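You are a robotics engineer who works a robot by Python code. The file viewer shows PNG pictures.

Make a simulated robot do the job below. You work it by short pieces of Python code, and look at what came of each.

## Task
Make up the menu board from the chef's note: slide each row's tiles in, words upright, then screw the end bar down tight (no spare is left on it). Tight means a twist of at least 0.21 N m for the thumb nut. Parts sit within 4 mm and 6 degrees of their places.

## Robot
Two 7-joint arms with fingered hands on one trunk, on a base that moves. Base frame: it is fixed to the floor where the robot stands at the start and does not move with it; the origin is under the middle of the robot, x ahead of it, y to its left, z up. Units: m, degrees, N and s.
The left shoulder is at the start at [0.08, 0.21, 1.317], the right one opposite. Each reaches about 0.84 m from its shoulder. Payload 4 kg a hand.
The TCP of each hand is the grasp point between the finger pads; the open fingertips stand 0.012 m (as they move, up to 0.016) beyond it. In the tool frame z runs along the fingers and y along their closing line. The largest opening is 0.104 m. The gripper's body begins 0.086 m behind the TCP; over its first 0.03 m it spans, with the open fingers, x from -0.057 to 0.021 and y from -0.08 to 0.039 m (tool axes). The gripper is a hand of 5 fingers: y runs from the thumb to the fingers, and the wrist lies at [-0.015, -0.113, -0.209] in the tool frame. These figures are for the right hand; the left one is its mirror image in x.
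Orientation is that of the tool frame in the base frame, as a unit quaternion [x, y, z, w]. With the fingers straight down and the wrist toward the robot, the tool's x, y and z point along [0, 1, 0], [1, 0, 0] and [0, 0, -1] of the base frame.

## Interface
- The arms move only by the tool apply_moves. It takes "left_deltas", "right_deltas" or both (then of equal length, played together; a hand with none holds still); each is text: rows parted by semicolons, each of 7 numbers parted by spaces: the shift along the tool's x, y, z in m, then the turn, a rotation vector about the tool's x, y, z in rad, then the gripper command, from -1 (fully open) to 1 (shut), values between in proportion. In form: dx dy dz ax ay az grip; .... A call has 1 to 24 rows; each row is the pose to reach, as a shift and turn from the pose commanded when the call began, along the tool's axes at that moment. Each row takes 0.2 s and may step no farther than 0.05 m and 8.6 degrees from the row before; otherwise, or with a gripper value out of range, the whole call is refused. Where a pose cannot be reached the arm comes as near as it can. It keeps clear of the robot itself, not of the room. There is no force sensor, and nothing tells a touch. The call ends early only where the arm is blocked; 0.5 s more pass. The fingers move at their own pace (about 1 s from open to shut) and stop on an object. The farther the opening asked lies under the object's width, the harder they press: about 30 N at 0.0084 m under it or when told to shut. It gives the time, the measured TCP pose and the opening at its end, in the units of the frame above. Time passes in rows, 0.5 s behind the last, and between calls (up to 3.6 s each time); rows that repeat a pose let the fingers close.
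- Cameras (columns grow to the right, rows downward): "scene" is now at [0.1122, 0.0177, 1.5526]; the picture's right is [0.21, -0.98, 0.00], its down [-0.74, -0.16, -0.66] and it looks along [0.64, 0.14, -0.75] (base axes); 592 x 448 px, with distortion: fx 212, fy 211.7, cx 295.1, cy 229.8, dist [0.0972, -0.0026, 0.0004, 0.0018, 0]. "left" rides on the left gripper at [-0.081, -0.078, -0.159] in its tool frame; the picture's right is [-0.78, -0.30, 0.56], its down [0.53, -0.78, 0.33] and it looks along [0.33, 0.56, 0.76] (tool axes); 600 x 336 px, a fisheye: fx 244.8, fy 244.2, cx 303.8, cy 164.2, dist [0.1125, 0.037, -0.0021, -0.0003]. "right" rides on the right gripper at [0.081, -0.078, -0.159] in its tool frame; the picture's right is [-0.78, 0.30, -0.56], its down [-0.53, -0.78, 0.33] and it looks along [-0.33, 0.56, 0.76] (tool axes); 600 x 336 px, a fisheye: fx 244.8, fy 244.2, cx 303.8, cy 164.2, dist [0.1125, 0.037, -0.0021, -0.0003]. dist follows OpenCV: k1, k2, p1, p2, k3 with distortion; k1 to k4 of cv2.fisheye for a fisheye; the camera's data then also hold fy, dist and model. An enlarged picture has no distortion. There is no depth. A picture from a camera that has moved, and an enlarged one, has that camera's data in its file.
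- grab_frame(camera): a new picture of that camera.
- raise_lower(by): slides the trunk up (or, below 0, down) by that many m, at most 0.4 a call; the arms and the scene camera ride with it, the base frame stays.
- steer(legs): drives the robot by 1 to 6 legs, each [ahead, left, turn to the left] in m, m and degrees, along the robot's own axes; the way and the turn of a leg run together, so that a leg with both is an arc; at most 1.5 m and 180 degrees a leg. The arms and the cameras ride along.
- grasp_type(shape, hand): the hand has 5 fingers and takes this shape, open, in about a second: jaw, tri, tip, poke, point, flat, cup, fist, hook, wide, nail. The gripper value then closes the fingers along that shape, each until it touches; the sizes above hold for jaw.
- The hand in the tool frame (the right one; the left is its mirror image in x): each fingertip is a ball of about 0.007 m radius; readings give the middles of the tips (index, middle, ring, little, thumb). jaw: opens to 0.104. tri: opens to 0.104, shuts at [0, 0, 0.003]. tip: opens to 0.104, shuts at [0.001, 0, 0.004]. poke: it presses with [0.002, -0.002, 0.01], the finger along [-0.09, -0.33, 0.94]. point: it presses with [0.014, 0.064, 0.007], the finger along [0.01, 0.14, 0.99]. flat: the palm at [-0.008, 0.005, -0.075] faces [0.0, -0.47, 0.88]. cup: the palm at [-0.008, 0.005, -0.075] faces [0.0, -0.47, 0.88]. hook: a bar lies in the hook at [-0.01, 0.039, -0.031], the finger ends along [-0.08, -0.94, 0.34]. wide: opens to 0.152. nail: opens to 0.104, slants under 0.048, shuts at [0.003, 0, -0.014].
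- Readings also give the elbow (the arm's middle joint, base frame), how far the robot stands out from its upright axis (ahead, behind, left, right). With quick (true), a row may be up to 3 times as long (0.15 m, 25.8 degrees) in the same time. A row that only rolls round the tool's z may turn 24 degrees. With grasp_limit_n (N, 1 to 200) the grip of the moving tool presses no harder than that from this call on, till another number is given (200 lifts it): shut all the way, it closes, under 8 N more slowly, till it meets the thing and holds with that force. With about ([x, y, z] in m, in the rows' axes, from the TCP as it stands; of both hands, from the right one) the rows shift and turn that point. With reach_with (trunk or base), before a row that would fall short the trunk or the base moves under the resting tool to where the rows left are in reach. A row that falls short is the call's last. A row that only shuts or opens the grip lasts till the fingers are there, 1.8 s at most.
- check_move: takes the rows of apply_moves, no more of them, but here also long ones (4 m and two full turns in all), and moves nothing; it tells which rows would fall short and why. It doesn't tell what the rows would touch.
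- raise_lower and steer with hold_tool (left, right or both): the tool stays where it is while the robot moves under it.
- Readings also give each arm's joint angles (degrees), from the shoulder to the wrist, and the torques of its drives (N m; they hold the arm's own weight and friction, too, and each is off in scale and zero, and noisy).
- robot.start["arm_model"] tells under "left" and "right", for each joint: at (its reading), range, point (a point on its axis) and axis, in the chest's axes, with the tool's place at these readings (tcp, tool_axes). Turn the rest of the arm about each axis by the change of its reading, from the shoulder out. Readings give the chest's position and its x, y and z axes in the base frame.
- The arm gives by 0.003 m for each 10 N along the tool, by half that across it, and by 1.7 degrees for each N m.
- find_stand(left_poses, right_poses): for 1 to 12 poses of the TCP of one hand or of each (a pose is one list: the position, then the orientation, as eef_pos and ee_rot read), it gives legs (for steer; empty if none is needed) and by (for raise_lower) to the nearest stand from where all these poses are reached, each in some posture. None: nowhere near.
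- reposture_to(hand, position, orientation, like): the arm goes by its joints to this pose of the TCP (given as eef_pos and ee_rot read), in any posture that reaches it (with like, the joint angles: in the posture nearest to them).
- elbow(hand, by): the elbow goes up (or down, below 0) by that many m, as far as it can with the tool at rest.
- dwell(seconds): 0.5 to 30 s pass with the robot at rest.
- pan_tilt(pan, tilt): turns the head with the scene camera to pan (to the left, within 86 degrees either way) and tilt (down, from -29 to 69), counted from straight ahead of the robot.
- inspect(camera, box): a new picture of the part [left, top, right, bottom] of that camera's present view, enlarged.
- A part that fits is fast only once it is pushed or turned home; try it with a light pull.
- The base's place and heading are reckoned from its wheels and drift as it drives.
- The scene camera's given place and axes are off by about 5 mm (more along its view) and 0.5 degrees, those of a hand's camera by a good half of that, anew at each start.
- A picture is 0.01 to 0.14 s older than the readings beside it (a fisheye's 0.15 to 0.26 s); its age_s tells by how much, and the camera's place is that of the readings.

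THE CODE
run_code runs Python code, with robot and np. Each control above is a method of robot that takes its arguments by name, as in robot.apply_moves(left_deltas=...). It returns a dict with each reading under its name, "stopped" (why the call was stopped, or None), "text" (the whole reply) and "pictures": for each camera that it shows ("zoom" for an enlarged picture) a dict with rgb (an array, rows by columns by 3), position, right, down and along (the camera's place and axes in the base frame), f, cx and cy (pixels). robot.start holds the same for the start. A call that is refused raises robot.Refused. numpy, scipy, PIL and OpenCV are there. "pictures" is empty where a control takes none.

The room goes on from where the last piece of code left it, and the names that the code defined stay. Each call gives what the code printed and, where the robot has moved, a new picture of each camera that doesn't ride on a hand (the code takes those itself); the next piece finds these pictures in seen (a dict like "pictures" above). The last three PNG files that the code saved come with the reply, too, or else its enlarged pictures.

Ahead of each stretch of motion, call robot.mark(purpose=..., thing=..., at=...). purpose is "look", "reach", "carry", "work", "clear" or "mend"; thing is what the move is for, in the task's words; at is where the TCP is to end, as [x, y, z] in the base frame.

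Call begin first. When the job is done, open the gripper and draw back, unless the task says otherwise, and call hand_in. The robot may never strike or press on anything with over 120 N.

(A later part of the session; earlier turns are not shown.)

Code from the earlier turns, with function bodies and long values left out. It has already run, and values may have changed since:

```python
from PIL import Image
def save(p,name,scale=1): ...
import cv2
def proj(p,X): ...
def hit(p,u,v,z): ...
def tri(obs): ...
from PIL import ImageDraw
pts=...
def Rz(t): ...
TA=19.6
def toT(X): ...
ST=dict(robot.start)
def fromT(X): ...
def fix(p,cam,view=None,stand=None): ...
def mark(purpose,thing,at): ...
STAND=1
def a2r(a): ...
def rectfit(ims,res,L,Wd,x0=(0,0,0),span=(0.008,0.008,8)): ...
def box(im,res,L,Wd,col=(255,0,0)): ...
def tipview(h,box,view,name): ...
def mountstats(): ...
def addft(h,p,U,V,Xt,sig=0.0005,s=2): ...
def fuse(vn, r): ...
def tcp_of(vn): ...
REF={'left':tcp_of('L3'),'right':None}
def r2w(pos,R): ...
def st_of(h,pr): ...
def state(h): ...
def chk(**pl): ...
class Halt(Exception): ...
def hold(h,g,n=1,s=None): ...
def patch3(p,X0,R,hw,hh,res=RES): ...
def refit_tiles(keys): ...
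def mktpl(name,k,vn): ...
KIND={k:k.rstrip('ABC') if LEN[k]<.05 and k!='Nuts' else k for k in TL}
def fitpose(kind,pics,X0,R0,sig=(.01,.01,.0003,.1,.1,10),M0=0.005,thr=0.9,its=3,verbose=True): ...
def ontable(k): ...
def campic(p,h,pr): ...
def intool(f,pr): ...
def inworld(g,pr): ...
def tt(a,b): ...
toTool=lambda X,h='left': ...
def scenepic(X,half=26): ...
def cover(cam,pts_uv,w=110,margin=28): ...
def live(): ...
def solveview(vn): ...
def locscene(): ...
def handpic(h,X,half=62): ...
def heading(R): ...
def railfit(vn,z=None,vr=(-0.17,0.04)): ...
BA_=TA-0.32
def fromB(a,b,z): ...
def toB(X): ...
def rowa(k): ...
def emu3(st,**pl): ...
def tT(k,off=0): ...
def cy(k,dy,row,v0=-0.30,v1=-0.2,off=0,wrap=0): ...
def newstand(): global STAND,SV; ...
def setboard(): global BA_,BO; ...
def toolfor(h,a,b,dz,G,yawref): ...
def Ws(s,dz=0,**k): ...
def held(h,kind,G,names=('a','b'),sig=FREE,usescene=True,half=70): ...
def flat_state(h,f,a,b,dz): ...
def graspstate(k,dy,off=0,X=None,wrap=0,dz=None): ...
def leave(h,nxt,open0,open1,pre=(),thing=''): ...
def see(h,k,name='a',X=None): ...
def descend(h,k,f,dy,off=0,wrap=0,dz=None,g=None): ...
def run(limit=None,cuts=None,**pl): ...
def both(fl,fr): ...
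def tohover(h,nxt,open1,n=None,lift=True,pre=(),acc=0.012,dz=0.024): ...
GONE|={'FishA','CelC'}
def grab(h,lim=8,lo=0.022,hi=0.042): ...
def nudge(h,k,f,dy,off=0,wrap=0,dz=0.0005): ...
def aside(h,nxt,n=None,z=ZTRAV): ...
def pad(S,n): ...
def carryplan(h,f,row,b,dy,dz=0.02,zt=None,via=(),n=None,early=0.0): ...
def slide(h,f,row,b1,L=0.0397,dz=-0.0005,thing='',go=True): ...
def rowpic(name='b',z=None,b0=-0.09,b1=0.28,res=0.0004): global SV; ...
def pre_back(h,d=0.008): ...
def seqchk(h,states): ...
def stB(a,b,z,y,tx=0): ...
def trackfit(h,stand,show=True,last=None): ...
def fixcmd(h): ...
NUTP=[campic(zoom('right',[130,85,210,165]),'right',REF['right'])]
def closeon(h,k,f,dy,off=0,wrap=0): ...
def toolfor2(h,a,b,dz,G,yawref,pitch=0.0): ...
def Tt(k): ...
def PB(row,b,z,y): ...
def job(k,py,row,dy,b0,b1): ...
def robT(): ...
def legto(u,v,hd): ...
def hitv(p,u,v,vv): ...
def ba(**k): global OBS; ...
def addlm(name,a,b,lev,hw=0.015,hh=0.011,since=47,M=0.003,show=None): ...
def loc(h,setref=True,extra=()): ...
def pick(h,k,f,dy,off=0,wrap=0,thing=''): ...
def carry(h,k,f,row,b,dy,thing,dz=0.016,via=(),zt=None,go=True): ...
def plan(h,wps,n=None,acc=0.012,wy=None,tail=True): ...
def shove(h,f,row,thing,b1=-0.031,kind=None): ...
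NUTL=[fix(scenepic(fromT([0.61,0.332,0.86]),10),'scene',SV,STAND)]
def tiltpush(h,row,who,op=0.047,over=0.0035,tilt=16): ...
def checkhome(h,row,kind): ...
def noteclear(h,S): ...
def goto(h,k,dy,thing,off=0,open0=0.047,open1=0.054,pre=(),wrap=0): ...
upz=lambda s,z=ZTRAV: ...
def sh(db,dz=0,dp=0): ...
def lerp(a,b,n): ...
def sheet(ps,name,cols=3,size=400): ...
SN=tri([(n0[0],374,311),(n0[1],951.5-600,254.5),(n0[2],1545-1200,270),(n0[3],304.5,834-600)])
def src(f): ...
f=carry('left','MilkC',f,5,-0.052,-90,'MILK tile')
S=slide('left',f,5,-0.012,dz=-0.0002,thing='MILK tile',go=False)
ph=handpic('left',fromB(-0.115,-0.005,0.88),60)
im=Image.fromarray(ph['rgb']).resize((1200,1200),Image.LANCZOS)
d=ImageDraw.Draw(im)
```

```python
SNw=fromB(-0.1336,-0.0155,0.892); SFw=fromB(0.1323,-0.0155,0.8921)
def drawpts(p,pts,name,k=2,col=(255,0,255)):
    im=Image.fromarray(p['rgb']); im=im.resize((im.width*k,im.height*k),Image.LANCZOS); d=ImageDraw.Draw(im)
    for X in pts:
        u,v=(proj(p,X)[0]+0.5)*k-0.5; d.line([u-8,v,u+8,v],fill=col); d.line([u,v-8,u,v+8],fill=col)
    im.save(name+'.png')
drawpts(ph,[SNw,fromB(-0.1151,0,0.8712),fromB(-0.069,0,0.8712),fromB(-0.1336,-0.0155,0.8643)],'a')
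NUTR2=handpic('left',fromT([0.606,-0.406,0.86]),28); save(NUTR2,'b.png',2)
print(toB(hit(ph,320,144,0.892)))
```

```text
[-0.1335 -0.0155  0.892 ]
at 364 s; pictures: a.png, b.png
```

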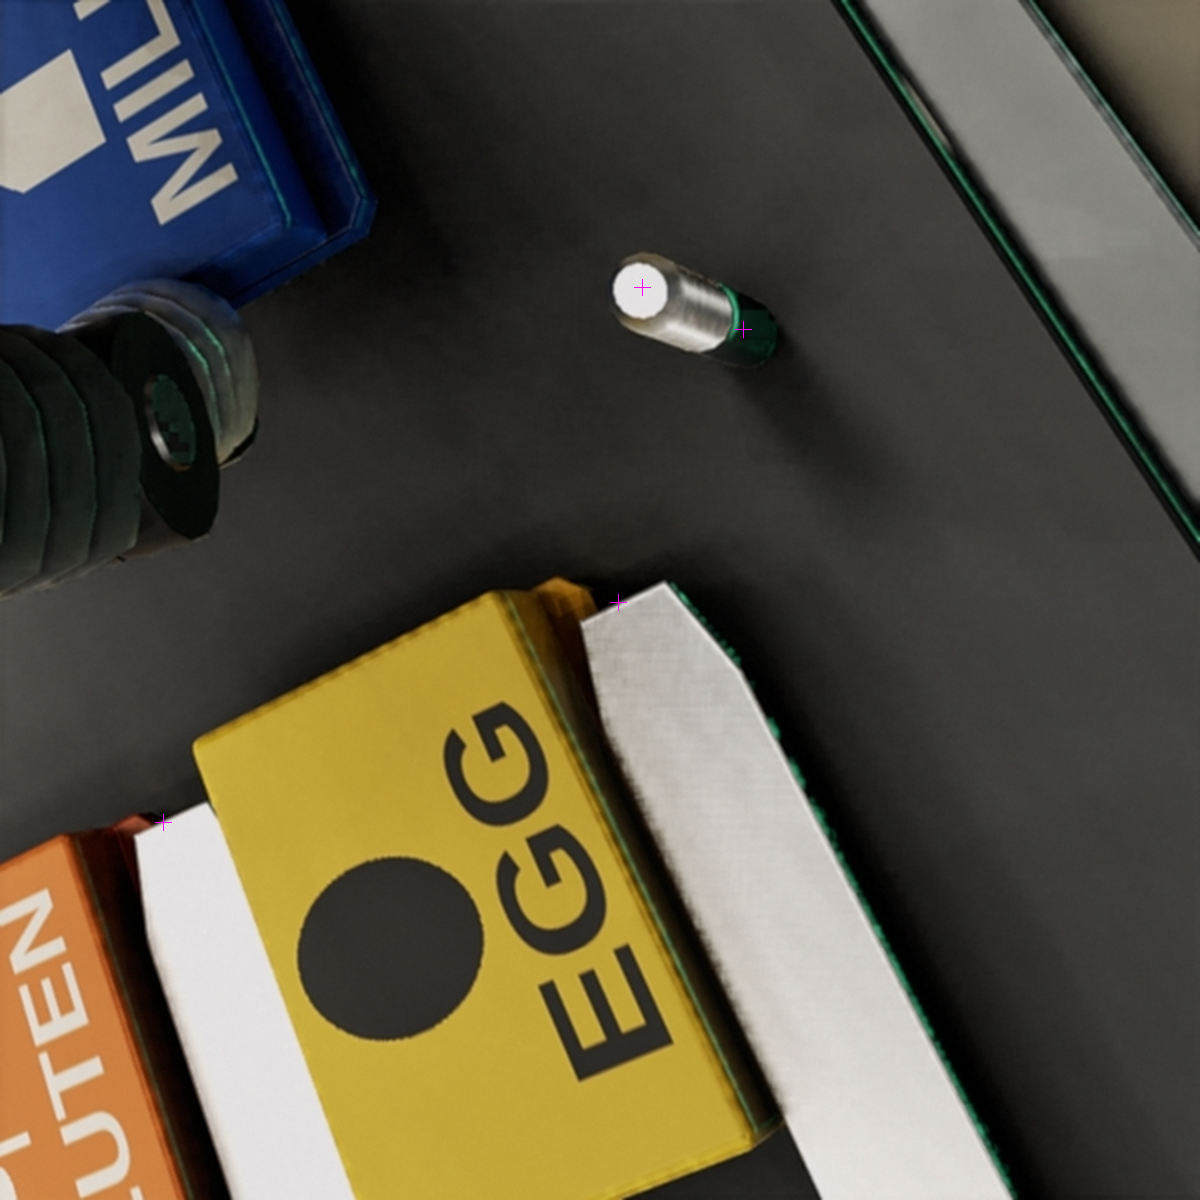

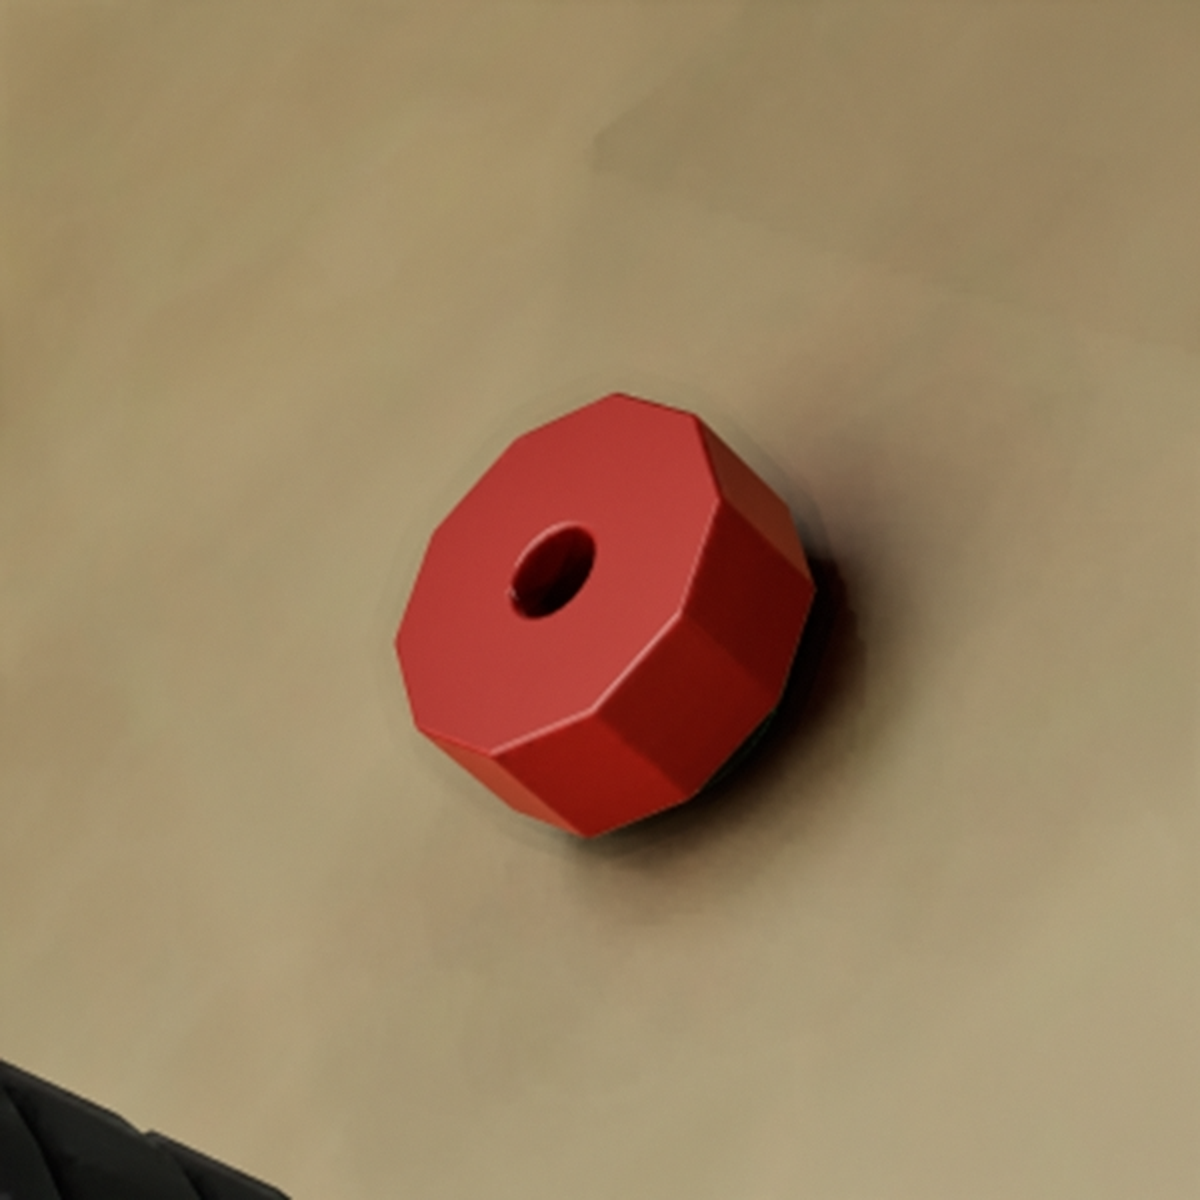

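```python
G=slide('left',f,5,-0.012,dz=-0.0002,thing='MILK tile')
f=held('left','Milk',G,usescene=False); print(ST['left_opening'])
S=tiltpush('left',5,'fingers'); print(len(S),chk(left=S))
```

```text
9 every row is in reach
left t=366.4 rows 9 read-cmd mm [-1.1  1.3 -0.5] deg [-0.31  0.07 -0.16] open 0.0347 q [  68   43 -110  110   70  -69  -55] chest z 1.2794
L154 3 matches
L154 n 3 med 0.08 seen-ref mm [-0.2  1.6  0.4] deg [-0.35  0.02 -0.01] T [ 0.6182 -0.1969  0.8789]
Milk wins [25] med err mm 0.03 shift mm [0.02 0.08 0.05] turn [-0.25 -0.54  0.25]
  board mm [-91.7 -10.3   0.2] rot [ 0.13  0.92 -0.1 ] in tool [ 0.4 -0.4  2.3]
0.0347
13 every row is in reach
at 366 s; pictures: scene, a.png
```

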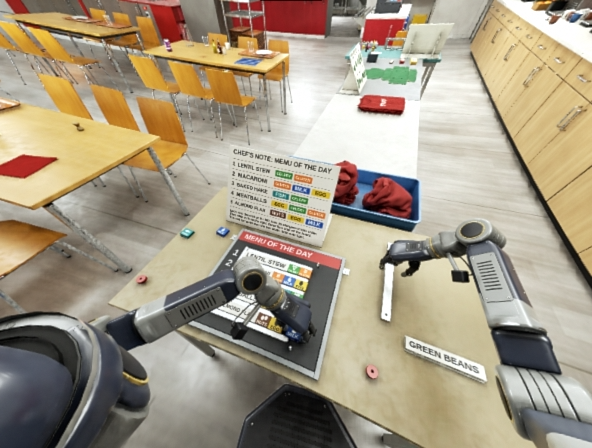

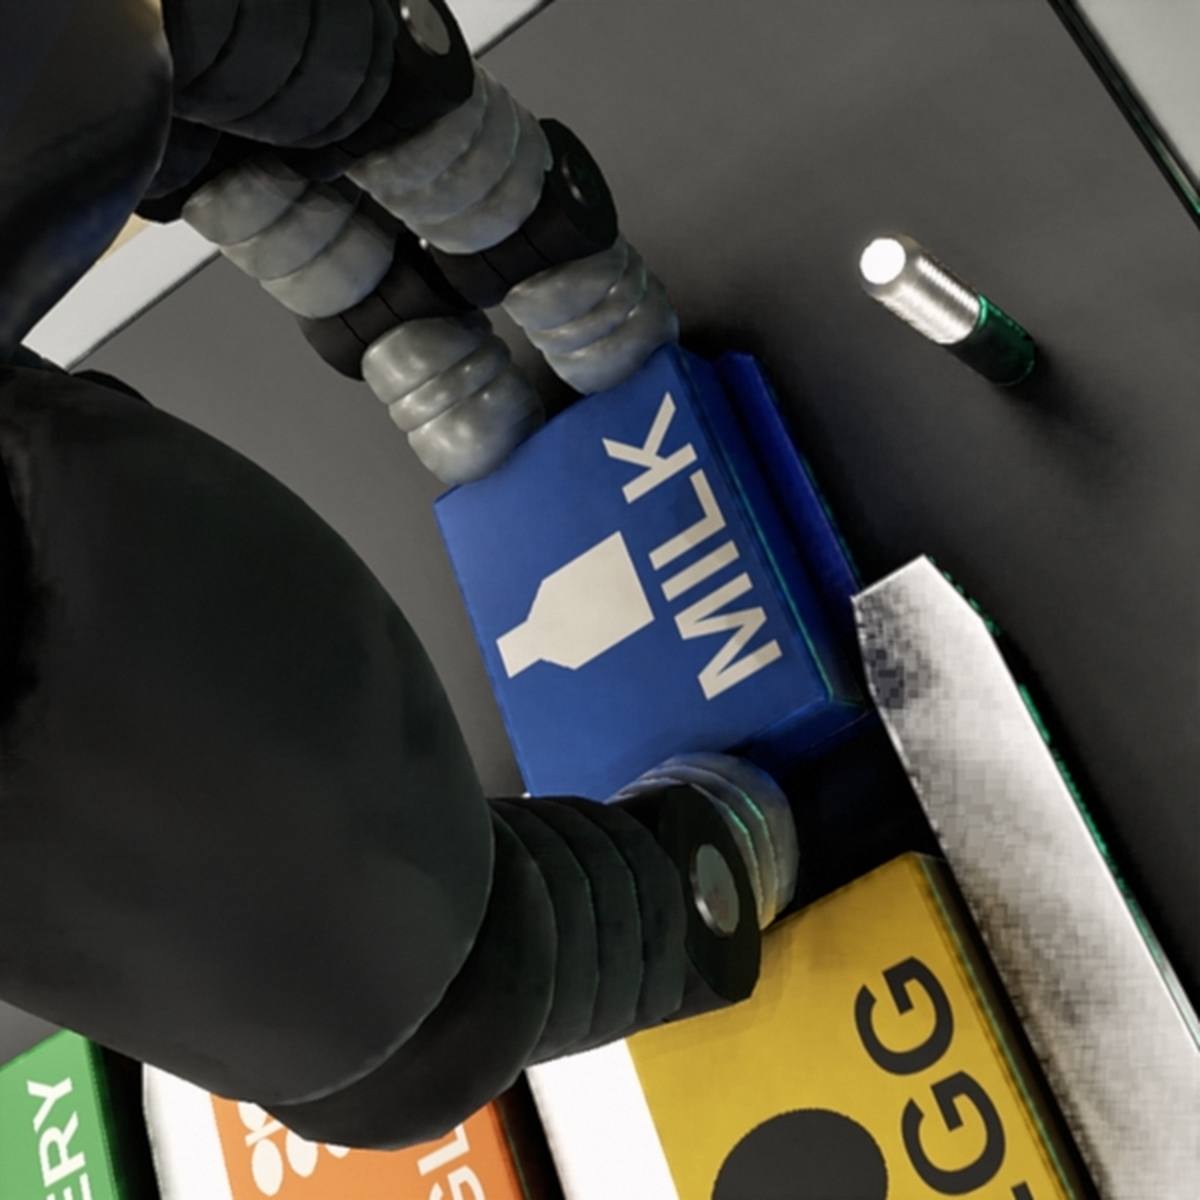

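```python
mark('work','row 5 tiles',S[-1][:3]); run(left=S); checkhome('left',5,'Milk')
```

```text
left t=370.3 rows 13 read-cmd mm [ 1.3 -1.8 -0.1] deg [0.38 0.08 0.07] open 0.0489 q [  59   47 -107  114   57  -78  -38] chest z 1.2794
L155 4 matches
L155 n 4 med 0.07 seen-ref mm [ 0.5 -0.2 -0. ] deg [0.41 0.12 0.05] T [ 0.6188 -0.1635  0.8863]
Milk wins [26] med err mm 0.02 shift mm [ 0.06  0.45 -0.08] turn [0.   0.   0.17]
last tile centre [-92.   18.4 876.3] trailing face -1.4
at 370 s; pictures: scene, a.png, b.png
```

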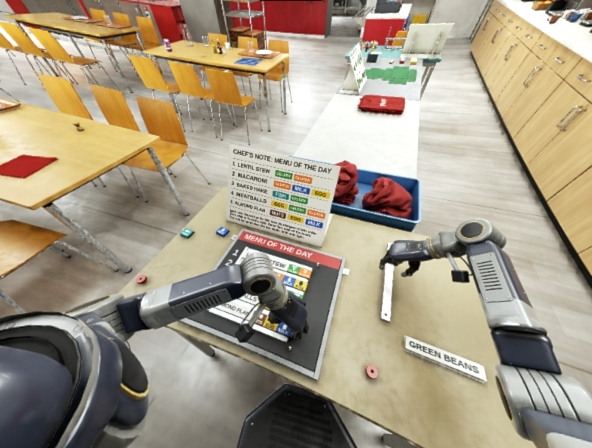

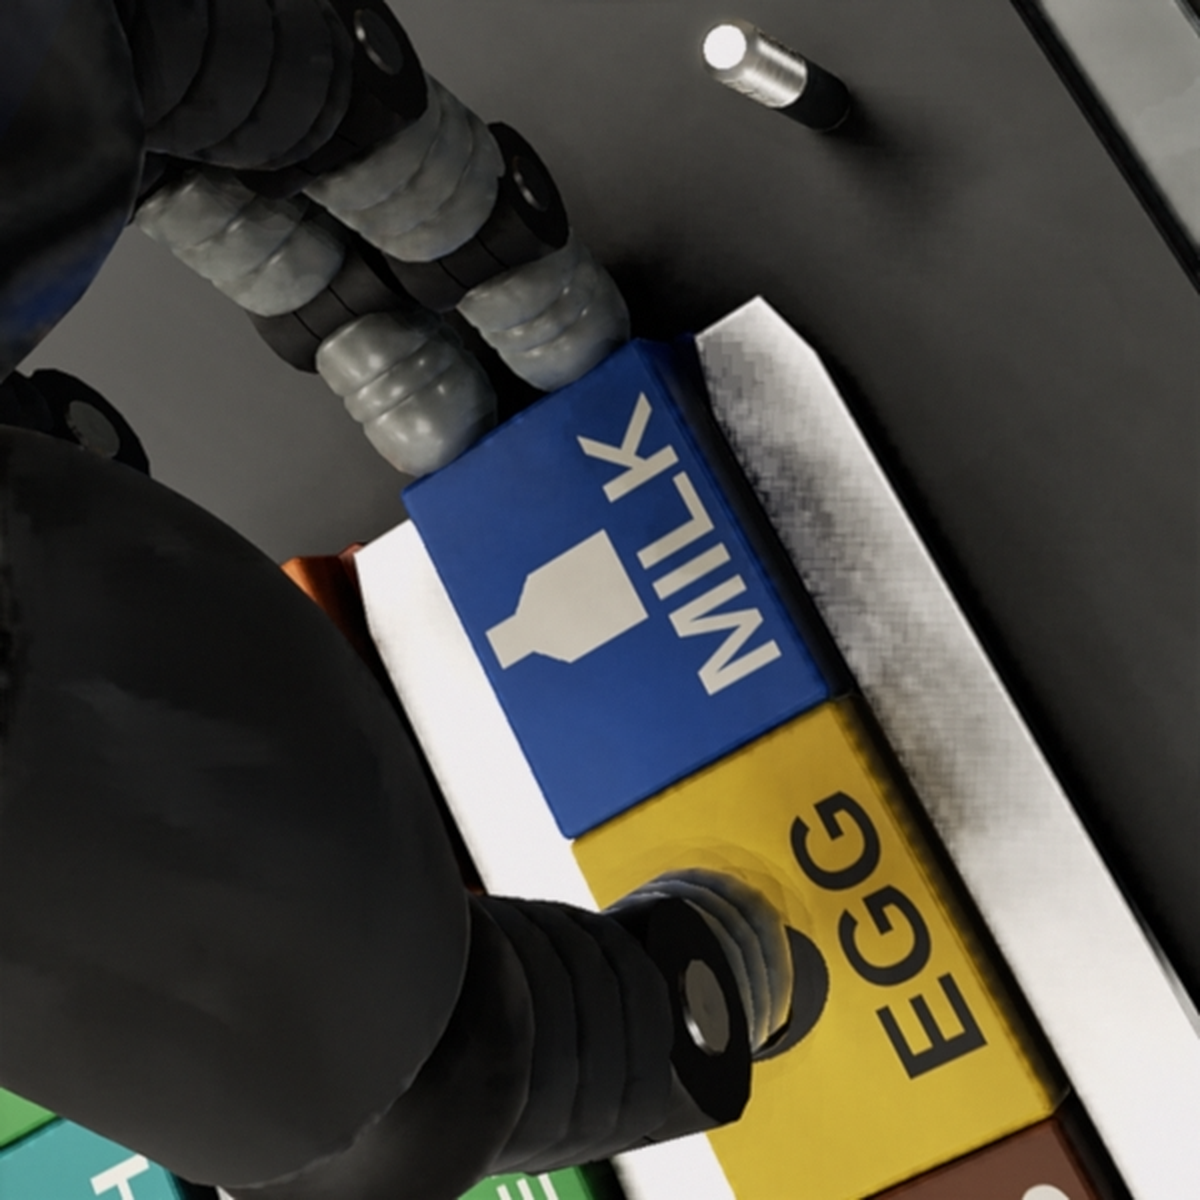

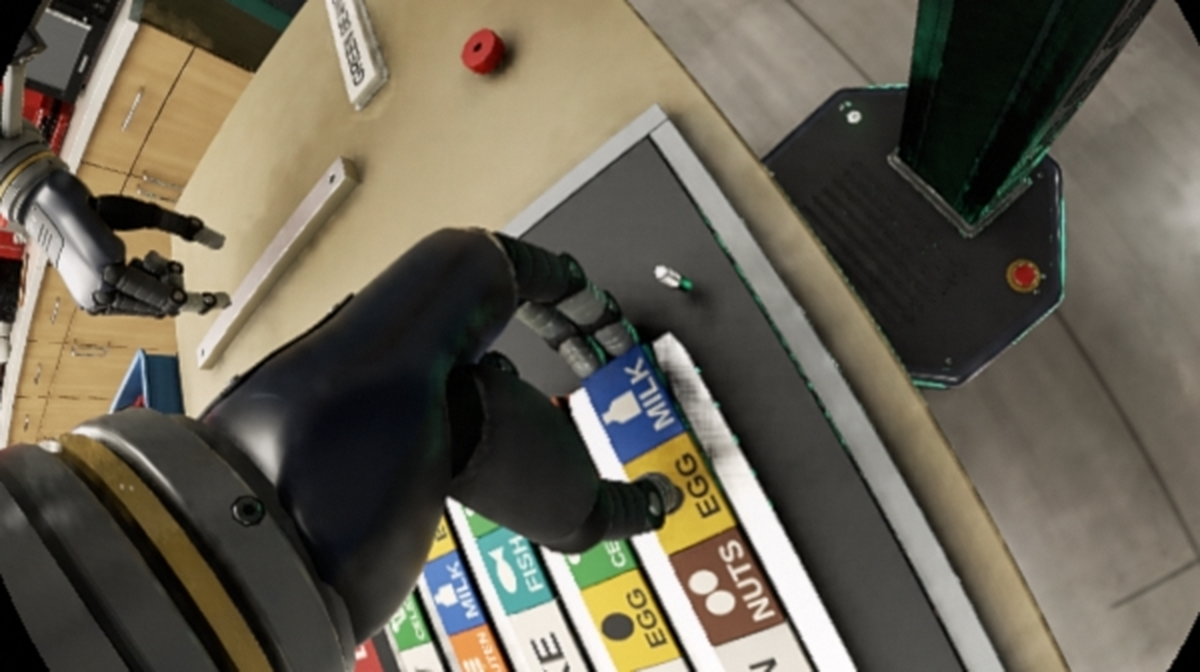

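```python
NUTR3=handpic('left',fromT([0.606,-0.406,0.86]),22); save(NUTR3,'a.png',2)
loc('right')
fr=campic(robot.grab_frame(camera='right')['pictures']['right'],'right',REF['right']); save(fr,'c.png',2); print(proj(fr,fromT([0.606,-0.406,0.86])))
try:
    NUTR4=handpic('right',fromT([0.606,-0.406,0.86]),22); save(NUTR4,'b.png',2)
except Exception as e: print(e)
print(type(NUTP),type(NUTL))
```

```text
R156 7 matches
R156 n 7 med 0.03 seen-ref mm [ 0.3 -1.3 -0.6] deg [-0.03 -0.02  0.1 ] T [ 0.8931 -0.4365  0.9003]
[[19.7345 22.7057]]
<class 'list'> <class 'list'>
at 370 s; pictures: a.png, c.png, b.png
```

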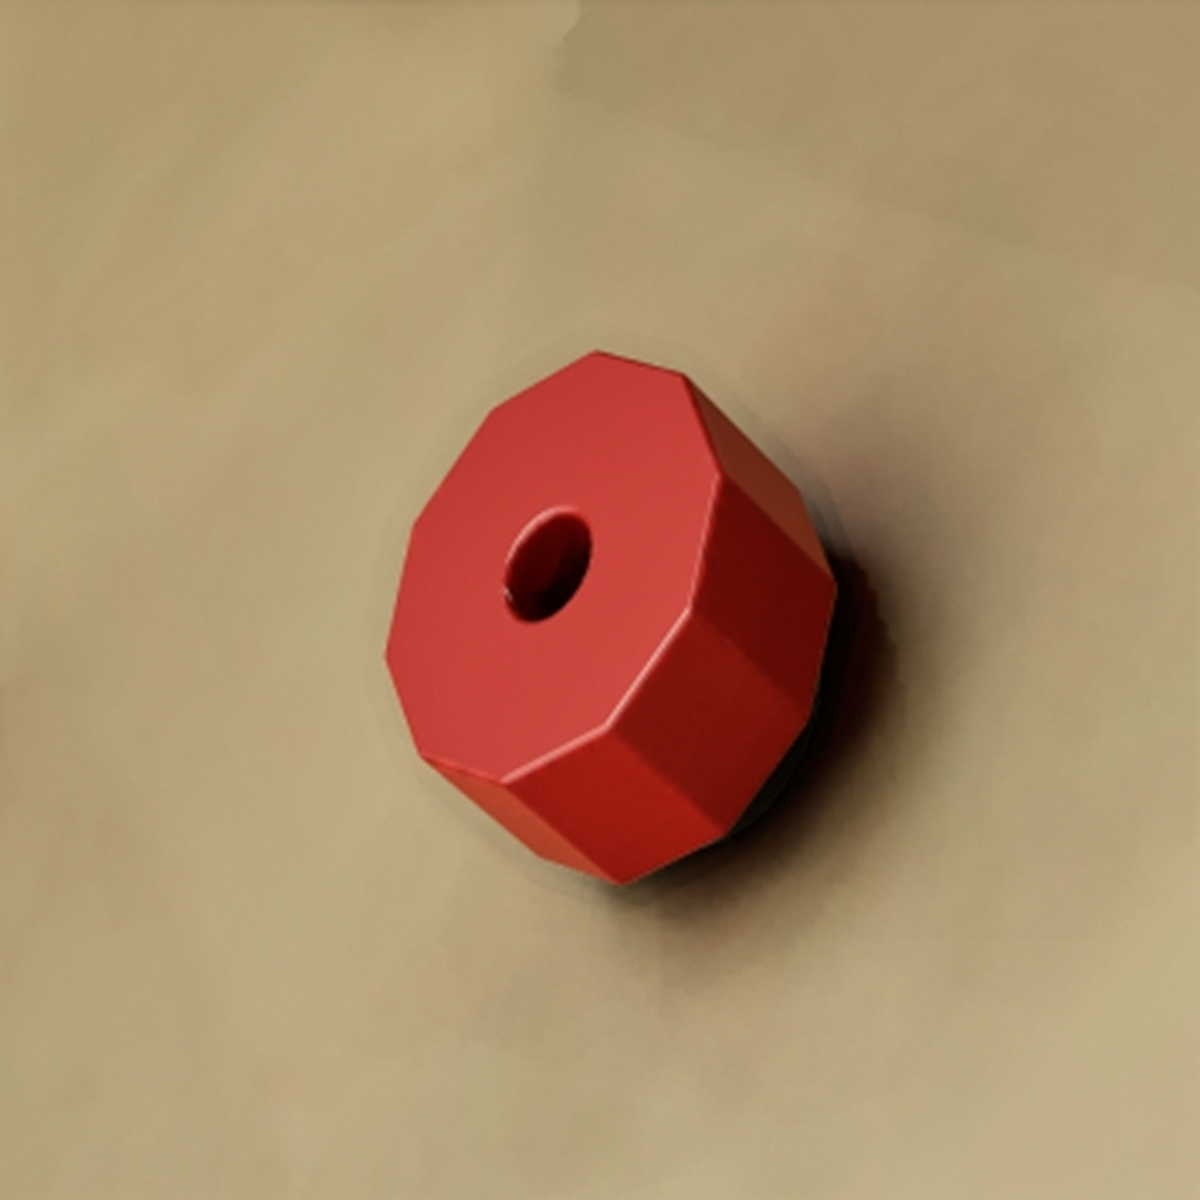

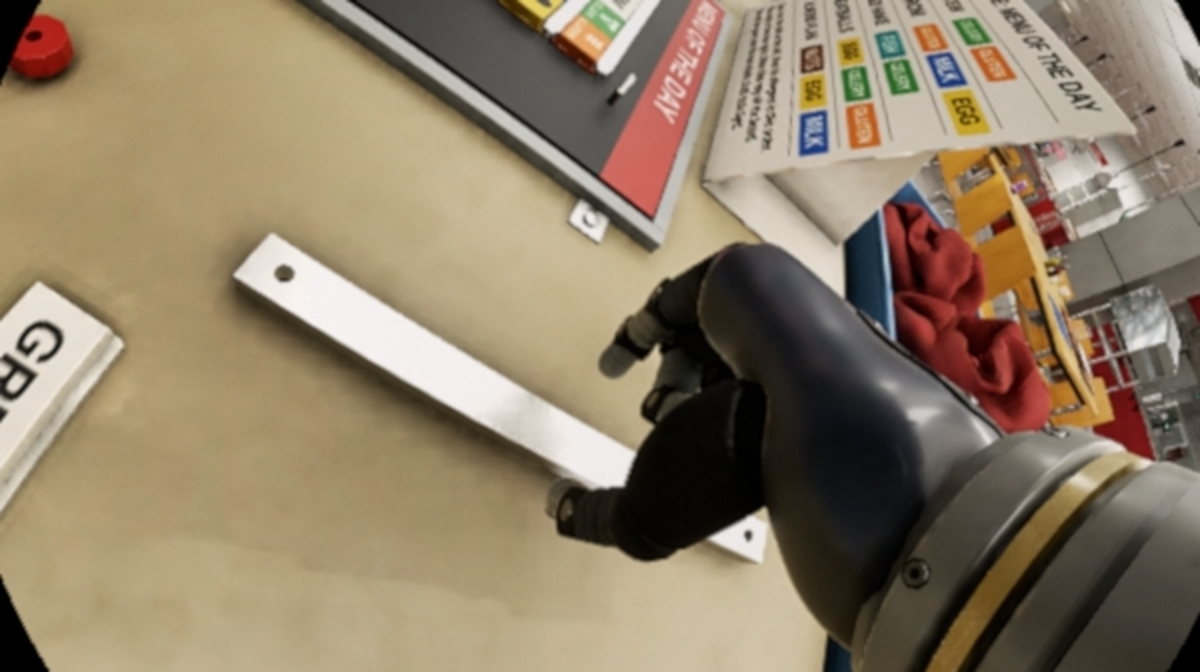

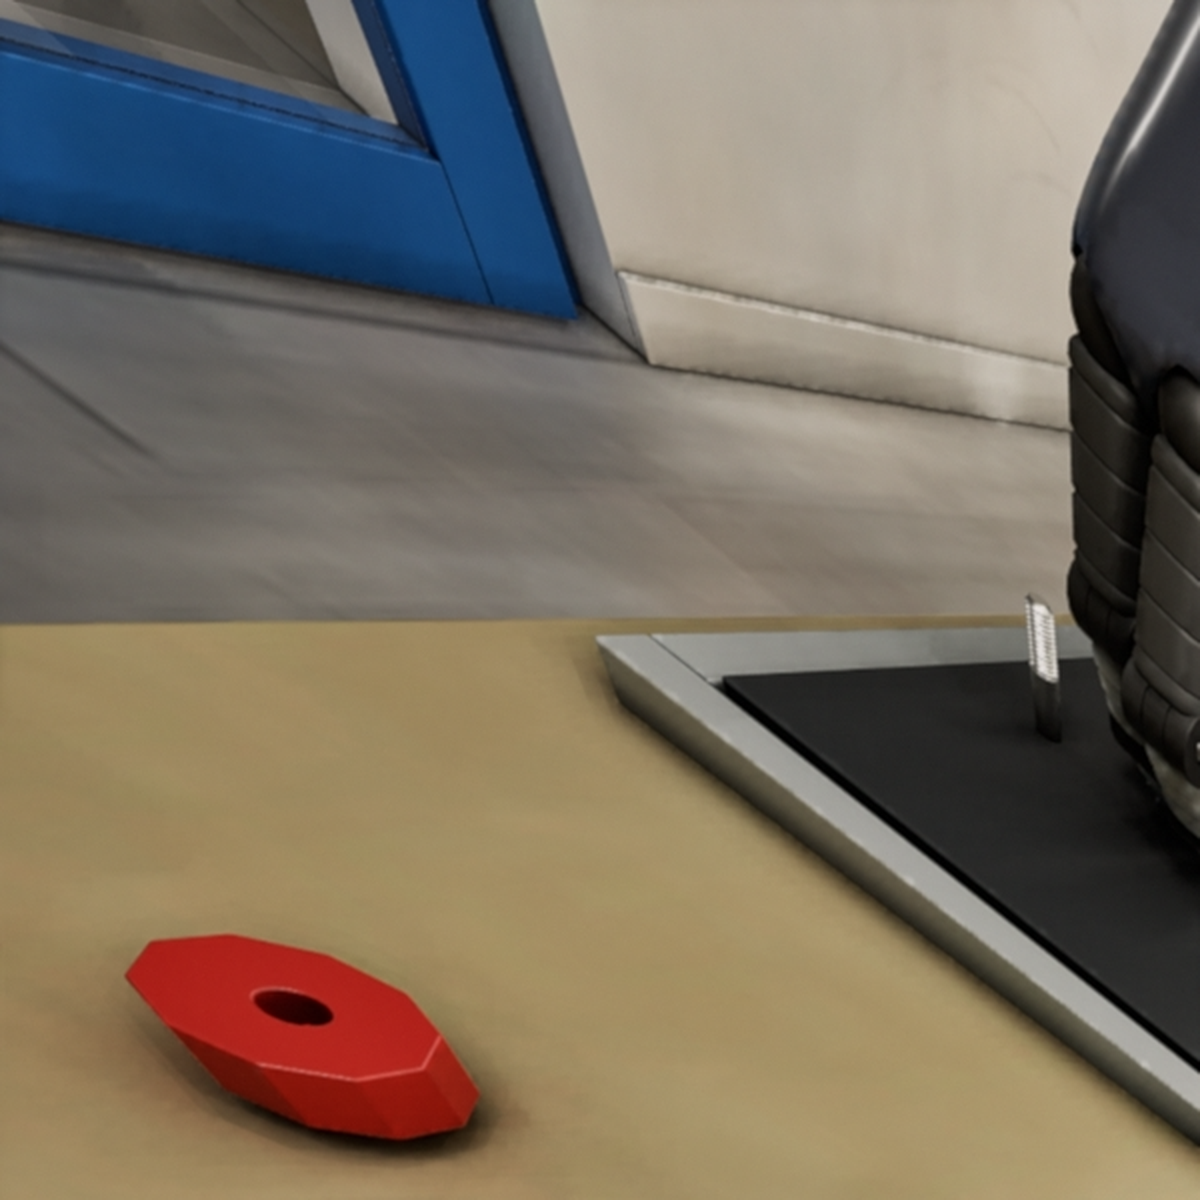

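```python
h2=lambda u,v:((u+0.5)/2-0.5,(v+0.5)/2-0.5)
Xn,e=tri([(NUTR2,*h2(553,569)),(NUTR3,*h2(547,564)),(NUTR4,*h2(291,1005))]); print(toT(Xn),e)
top2=[(617,393),(696,414),(720,496),(682,612),(595,710),(491,754),(416,727),(396,645),(433,533),(516,438)]
V=np.array([hit(NUTR2,*h2(*p),Xn[2]) for p in top2]); c=V.mean(0); print(toT(c),np.linalg.norm(V-c,axis=1)*1e3, (np.degrees(np.arctan2(*(V-c)[:,1::-1].T))-TA)%36)
for t,b in [(2,(815,591)),(3,(781,703)),(4,(693,796)),(5,(590,838))]:
    zs=np.linspace(0.85,0.87,201); P_=np.c_[np.tile(V[t,:2],(201,1)),zs]; dd=np.linalg.norm(proj(NUTR2,P_)-h2(*b),axis=1); print(zs[dd.argmin()],dd.min())
print('hole', np.linalg.norm(hit(NUTR2,*h2(588,527),Xn[2])-hit(NUTR2,*h2(518,612),Xn[2])))
# collar edge guess
for z in (0.85,): print([np.linalg.norm((hit(NUTR2,*h2(*p),z)-c)[:2]) for p in [(740,770),(770,735),(720,785)]])
X=fromB(-0.1336,-0.0155,0.8643)
zs=np.linspace(0.86,0.90,401); P_=np.c_[np.tile(X[:2],(401,1)),zs]
for nm,b in [('top',(1036,597)),('thread end',(1045,680)),('base',(1050,738))]:
    dd=np.linalg.norm(proj(NUTR4,P_)-h2(*b),axis=1); print(nm,zs[dd.argmin()],dd.min())
print(len(NUTP),len(NUTL))
sheet(NUTP+NUTL,'a',3,400)
```

```text
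[ 0.6059 -0.4068  0.8662] [0.0004, 0.0001, 0.0005]
[ 0.606  -0.406   0.8662] [13.662  13.7837 13.6244 13.6401 13.6807 13.7022 13.7796 13.6495 13.7787 13.813 ] [10.8986 10.9268 12.2583 11.5665 11.9028 11.1423 11.371  12.6657 11.5085 11.6353]
0.8553999999999999 0.9164972257509255
0.8553 0.3988114459817844
0.8556 0.15739743087872837
0.8556 0.22362698724052374
hole 0.007212180066935532
[np.float64(0.008072211741515144), np.float64(0.00811599588169965), np.float64(0.007992298453345795)]
top 0.8931 1.177409984772675
thread end 0.8765000000000001 0.12821529279171778
base 0.8638 0.30138704413636064
5 1
at 370 s; pictures: a.png
```

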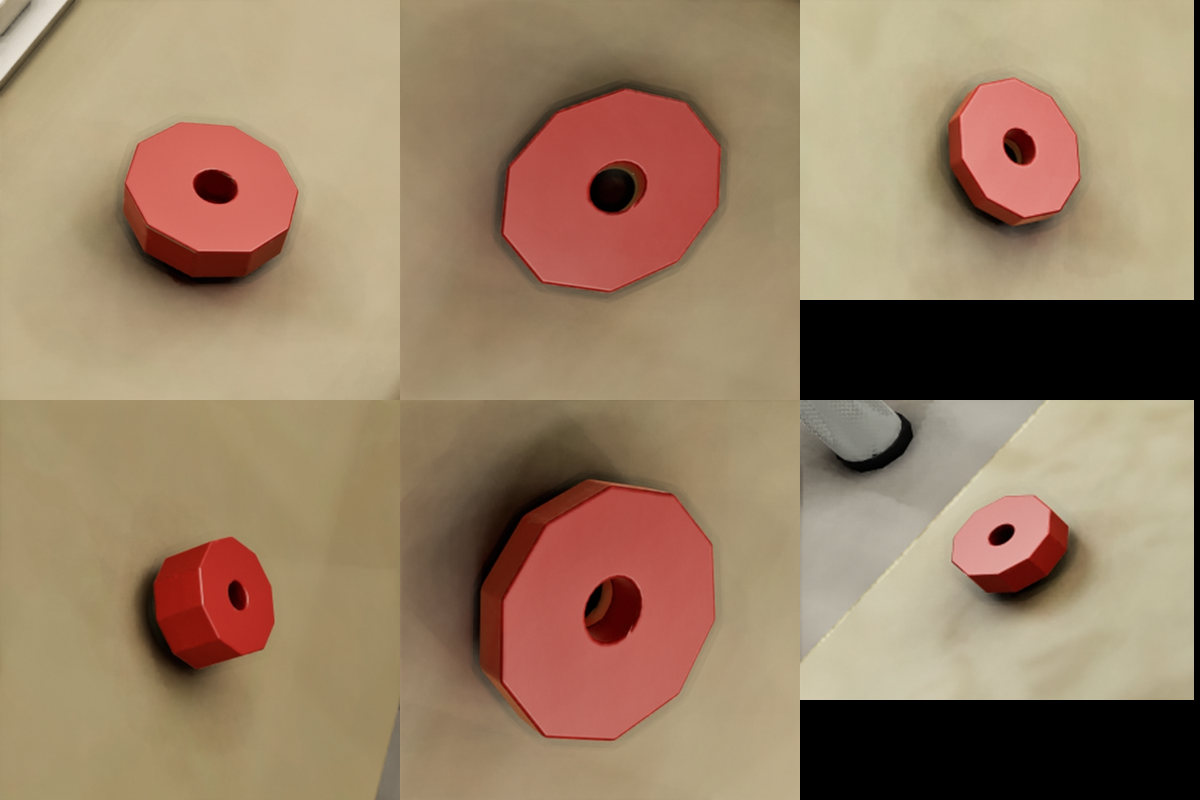

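```python
print(robT(), state('left')[3]-TA, state('right')[3]-TA)
am=robot.start['arm_model']
for h in ('left','right'):
    print(h,[ (j['range']) for j in am[h]['joints']] if 'joints' in am[h] else am[h])
def yr(h,uv,y0,st=None,z=0.905):
    st=st or robT(); out=[]
    for sg in (1,-1):
        pts=[(uv[0],uv[1],z,y0+sg*15*i) for i in range(0,20)]
        out.append(emu3(st,**{h:pts}))
    return out
for h,y0 in (('left',-60),('right',60)):
    for uv in ((0.843,-0.201),(0.577,-0.202)):
        print(h,uv,y0); [print('   ',t) for t in yr(h,uv,y0)]
```

```text
[ 0.3394 -0.3001  8.1729] -89.87207655988186 89.20692769783255
left {'at': [36.15, 16.34, -8.54, 134.75, 20.43, -115.31, -12.5], 'range': [[-107.0, 107.0], [-66.0, 124.0], [-147.0, 147.0], [2.0, 147.0], [-164.0, 164.0], [-115.0, 115.0], [-172.0, 172.0]], 'point': [[0.0768, 0.2091, 0.0704], [0.077, 0.2091, 0.0004], [0.0976, 0.2241, -0.0859], [0.1287, 0.2503, -0.2929], [0.1561, 0.2605, -0.1993], [0.2468, 0.3003, -0.0209], [0.2891, 0.3003, -0.0767]], 'axis': [[-0.0023, -0.0006, 1.0], [0.5899, -0.8075, 0.0008], [-0.2293, -0.1665, 0.959], [0.4684, -0.8826, -0.0413], [-0.4445, -0.1951, -0.8743], [0.1724, -0.9764, 0.1302], [-0.6045, -0.0005, 0.7966]], 'slides': [False, False, False, False, False, False, False], 'tcp': [0.361, 0.2854, -0.2298], 'tool_axes': [[0.0001, 1.0, 0.0007], [1.0, -0.0001, 0.0034], [0.0034, 0.0007, -1.0]]}
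right {'at': [-30.28, 54.24, 27.91, 98.53, -26.66, -106.93, -12.24], 'range': [[-107.0, 107.0], [-66.0, 124.0], [-147.0, 147.0], [2.0, 147.0], [-164.0, 164.0], [-115.0, 115.0], [-172.0, 172.0]], 'point': [[0.0768, -0.2109, 0.0701], [0.077, -0.2109, 0.0001], [0.1402, -0.174, -0.0523], [0.274, -0.0851, -0.189], [0.3127, -0.1123, -0.1031], [0.4287, -0.1538, 0.0595], [0.471, -0.1538, 0.0038]], 'axis': [[0.0023, 0.0006, -1.0], [0.5042, -0.8636, 0.0006], [0.7021, 0.4095, -0.5825], [0.2102, -0.9008, -0.38], [0.5686, -0.2036, 0.7971], [-0.169, -0.9771, -0.129], [0.6046, 0.0006, -0.7965]], 'slides': [False, False, False, False, False, False, False], 'tcp': [0.5429, -0.1387, -0.1493], 'tool_axes': [[0.0001, 1.0, 0.0008], [1.0, -0.0001, 0.0035], [0.0035, 0.0008, -1.0]]}
left (0.843, -0.201) -60
    left hand would fall short: row 16, 17, 18, 19, 20 (row 16: joint 4, 7 at its end (1 is at the shoulder); short by 0.001 m and 12.0 degrees; another posture of the arm reaches the last pose;
    left hand would fall short: row 9, 10, 11, 12, 13, 14, 15, 16, 17, 18, 19, 20 (row 9: joint 4 at its end (1 is at the shoulder); short by 0.002 m and 12.0 degrees; another posture of the arm
left (0.577, -0.202) -60
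    left hand would fall short: row 8, 9, 10, 11, 12, 13, 14, 15, 16, 17, 18, 19, 20 (row 8: joint 3, 6 at its end (1 is at the shoulder); short by 0.001 m and 13.0 degrees; another posture of t
    left hand would fall short: row 19, 20 (row 19: joint 3, 7 at its end (1 is at the shoulder); short by 0.001 m and 3.0 degrees; another posture of the arm reaches the last pose; with reach_w
right (0.843, -0.201) 60
    right hand would fall short: row 8, 9, 10, 11, 12, 13, 14, 15, 16, 17, 18, 19, 20 (row 8: joint 4 at its end (1 is at the shoulder); short by 0.001 m and 4.0 degrees; another posture of the 
    right hand would fall short: row 13, 14, 15, 16, 17, 18, 19, 20 (row 13: joint 4 at its end (1 is at the shoulder); short by 0.002 m and 16.0 degrees; another posture of the arm reaches the 
right (0.577, -0.202) 60
    right hand would fall short: row 9, 10, 11, 12, 13, 14, 15, 16, 17, 18, 19, 20 (row 9: the arm would meet the other arm; short by 0.0 m and 6.0 degrees; another posture of the arm reaches th
    right hand would fall short: row 9, 10, 11, 12, 13, 14, 15, 16, 17, 18, 19, 20 (row 9: the arm would meet the robot's body; short by 0.0 m and 8.0 degrees; another posture of the arm reaches
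at 370 s; pictures: scene
```

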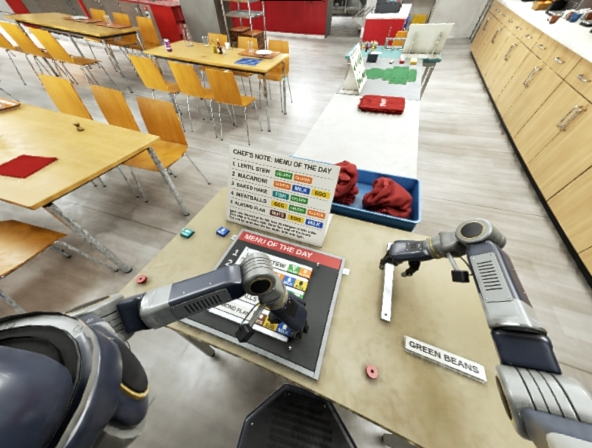

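```python
def rect(p,X,half=0.012,res=0.00005,R=None):
    R=Rz(np.radians(BA_)) if R is None else R
    t=np.arange(-half,half,res)+res/2; A,B=np.meshgrid(-t,-t,indexing='ij')
    W=X+A[...,None]*R[:,0]+B[...,None]*R[:,1]
    uv=proj(p,W.reshape(-1,3)).reshape(A.shape+(2,)).astype(np.float32)
    return cv2.remap(p['rgb'],uv[...,0],uv[...,1],cv2.INTER_CUBIC),W
def circfit(P):
    A=np.c_[2*P,np.ones(len(P))]; w=np.ones(len(P))
    for i in range(8):
        s=np.linalg.lstsq(A*w[:,None],(P**2).sum(1)*w,rcond=None)[0]; c=s[:2]; r=np.sqrt(s[2]+c@c); e=np.linalg.norm(P-c,axis=1)-r
        w=1/(1+(e/(2*np.median(abs(e))+0.3))**2)
    return c,r,np.median(abs(e))
def findhole(p,X,half=0.010,res=0.00005,rad=0.0041,show=None):
    im,W=rect(p,X,half,res); g=cv2.GaussianBlur(im.astype(np.float32).mean(2),(0,0),2); n=len(g)
    k=int(rad/res); yy,xx=np.mgrid[-k-25:k+26,-k-25:k+26]; rr=np.hypot(xx,yy)
    K=((rr>k+3)&(rr<k+24))/((rr>k+3)&(rr<k+24)).sum()-((rr<k-3)&(rr>k-24))/((rr<k-3)&(rr>k-24)).sum()
    sc=cv2.filter2D(g,-1,K.astype(np.float32)); m=k+20; sc[:m]=sc[-m:]=-999; sc[:,:m]=sc[:,-m:]=-999
    cy,cx=np.unravel_index(sc.argmax(),sc.shape); c=np.array([cx,cy],float)
    an=np.linspace(0,2*np.pi,72,endpoint=False); rs=np.arange(k-25,k+25,0.5); P=[]
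    for a in an:
        x=(c[0]+rs*np.cos(a)).astype(np.float32)[None]; y=(c[1]+rs*np.sin(a)).astype(np.float32)[None]
        v=cv2.remap(g,x,y,cv2.INTER_LINEAR)[0]; d=np.gradient(v); i=d.argmax(); P.append([x[0,i],y[0,i]])
    c,r,e=circfit(np.array(P))
    Xh=W[0,0]+(W[0,1]-W[0,0])*c[0]+(W[1,0]-W[0,0])*c[1]
    if show is not None:
        o=im.copy(); cv2.circle(o,tuple(np.round(c).astype(int)),int(round(r)),(255,0,255),1); show.append(o)
    return Xh,r*res,e*res
HN,HF=fromT([0.7603,-0.4323,0.8641]),fromT([1.0263,-0.4351,0.8641])
sh=[]
for X in (HN,HF):
    ph=handpic('right',X,25); Xh,r,e=findhole(ph,X,show=sh); print('right',toT(Xh).round(4),round(r,5),round(e,5))
SV=locscene()
for X in (HN,HF):
    ps=fix(scenepic(X,16),'scene',SV,STAND); Xh,r,e=findhole(ps,X,show=sh); print('scene',toT(Xh).round(4),round(r,5),round(e,5))
Image.fromarray(np.hstack(sh)).save('a.png')
print(toT(hit(NUTL[0],301.5,201,0.8662)))
ps=fix(scenepic(fromT([0.61,0.332,0.866]),12),'scene',SV,STAND); im,W=rect(ps,fromT([0.61,0.332,0.8662]),0.03,0.0001); im2,_=rect(NUTL[0],fromT([0.61,0.332,0.8662]),0.03,0.0001); Image.fromarray(np.hstack([im,im2])).save('b.png')
```

```text
right [ 0.7605 -0.4327  0.8641] 0.0041 3e-05
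right [ 1.0267 -0.4354  0.8641] 0.004 3e-05
S157 13 matches
S157 0.08173137125790138 [-0.0001  0.0007  0.0002  0.0004 -0.0003  0.0008]
scene [ 0.7601 -0.4325  0.8641] 0.00406 2e-05
scene [ 1.0291 -0.4346  0.8641] 0.00401 0.00049
[0.6131 0.3312 0.8662]
at 370 s; pictures: a.png, b.png
```

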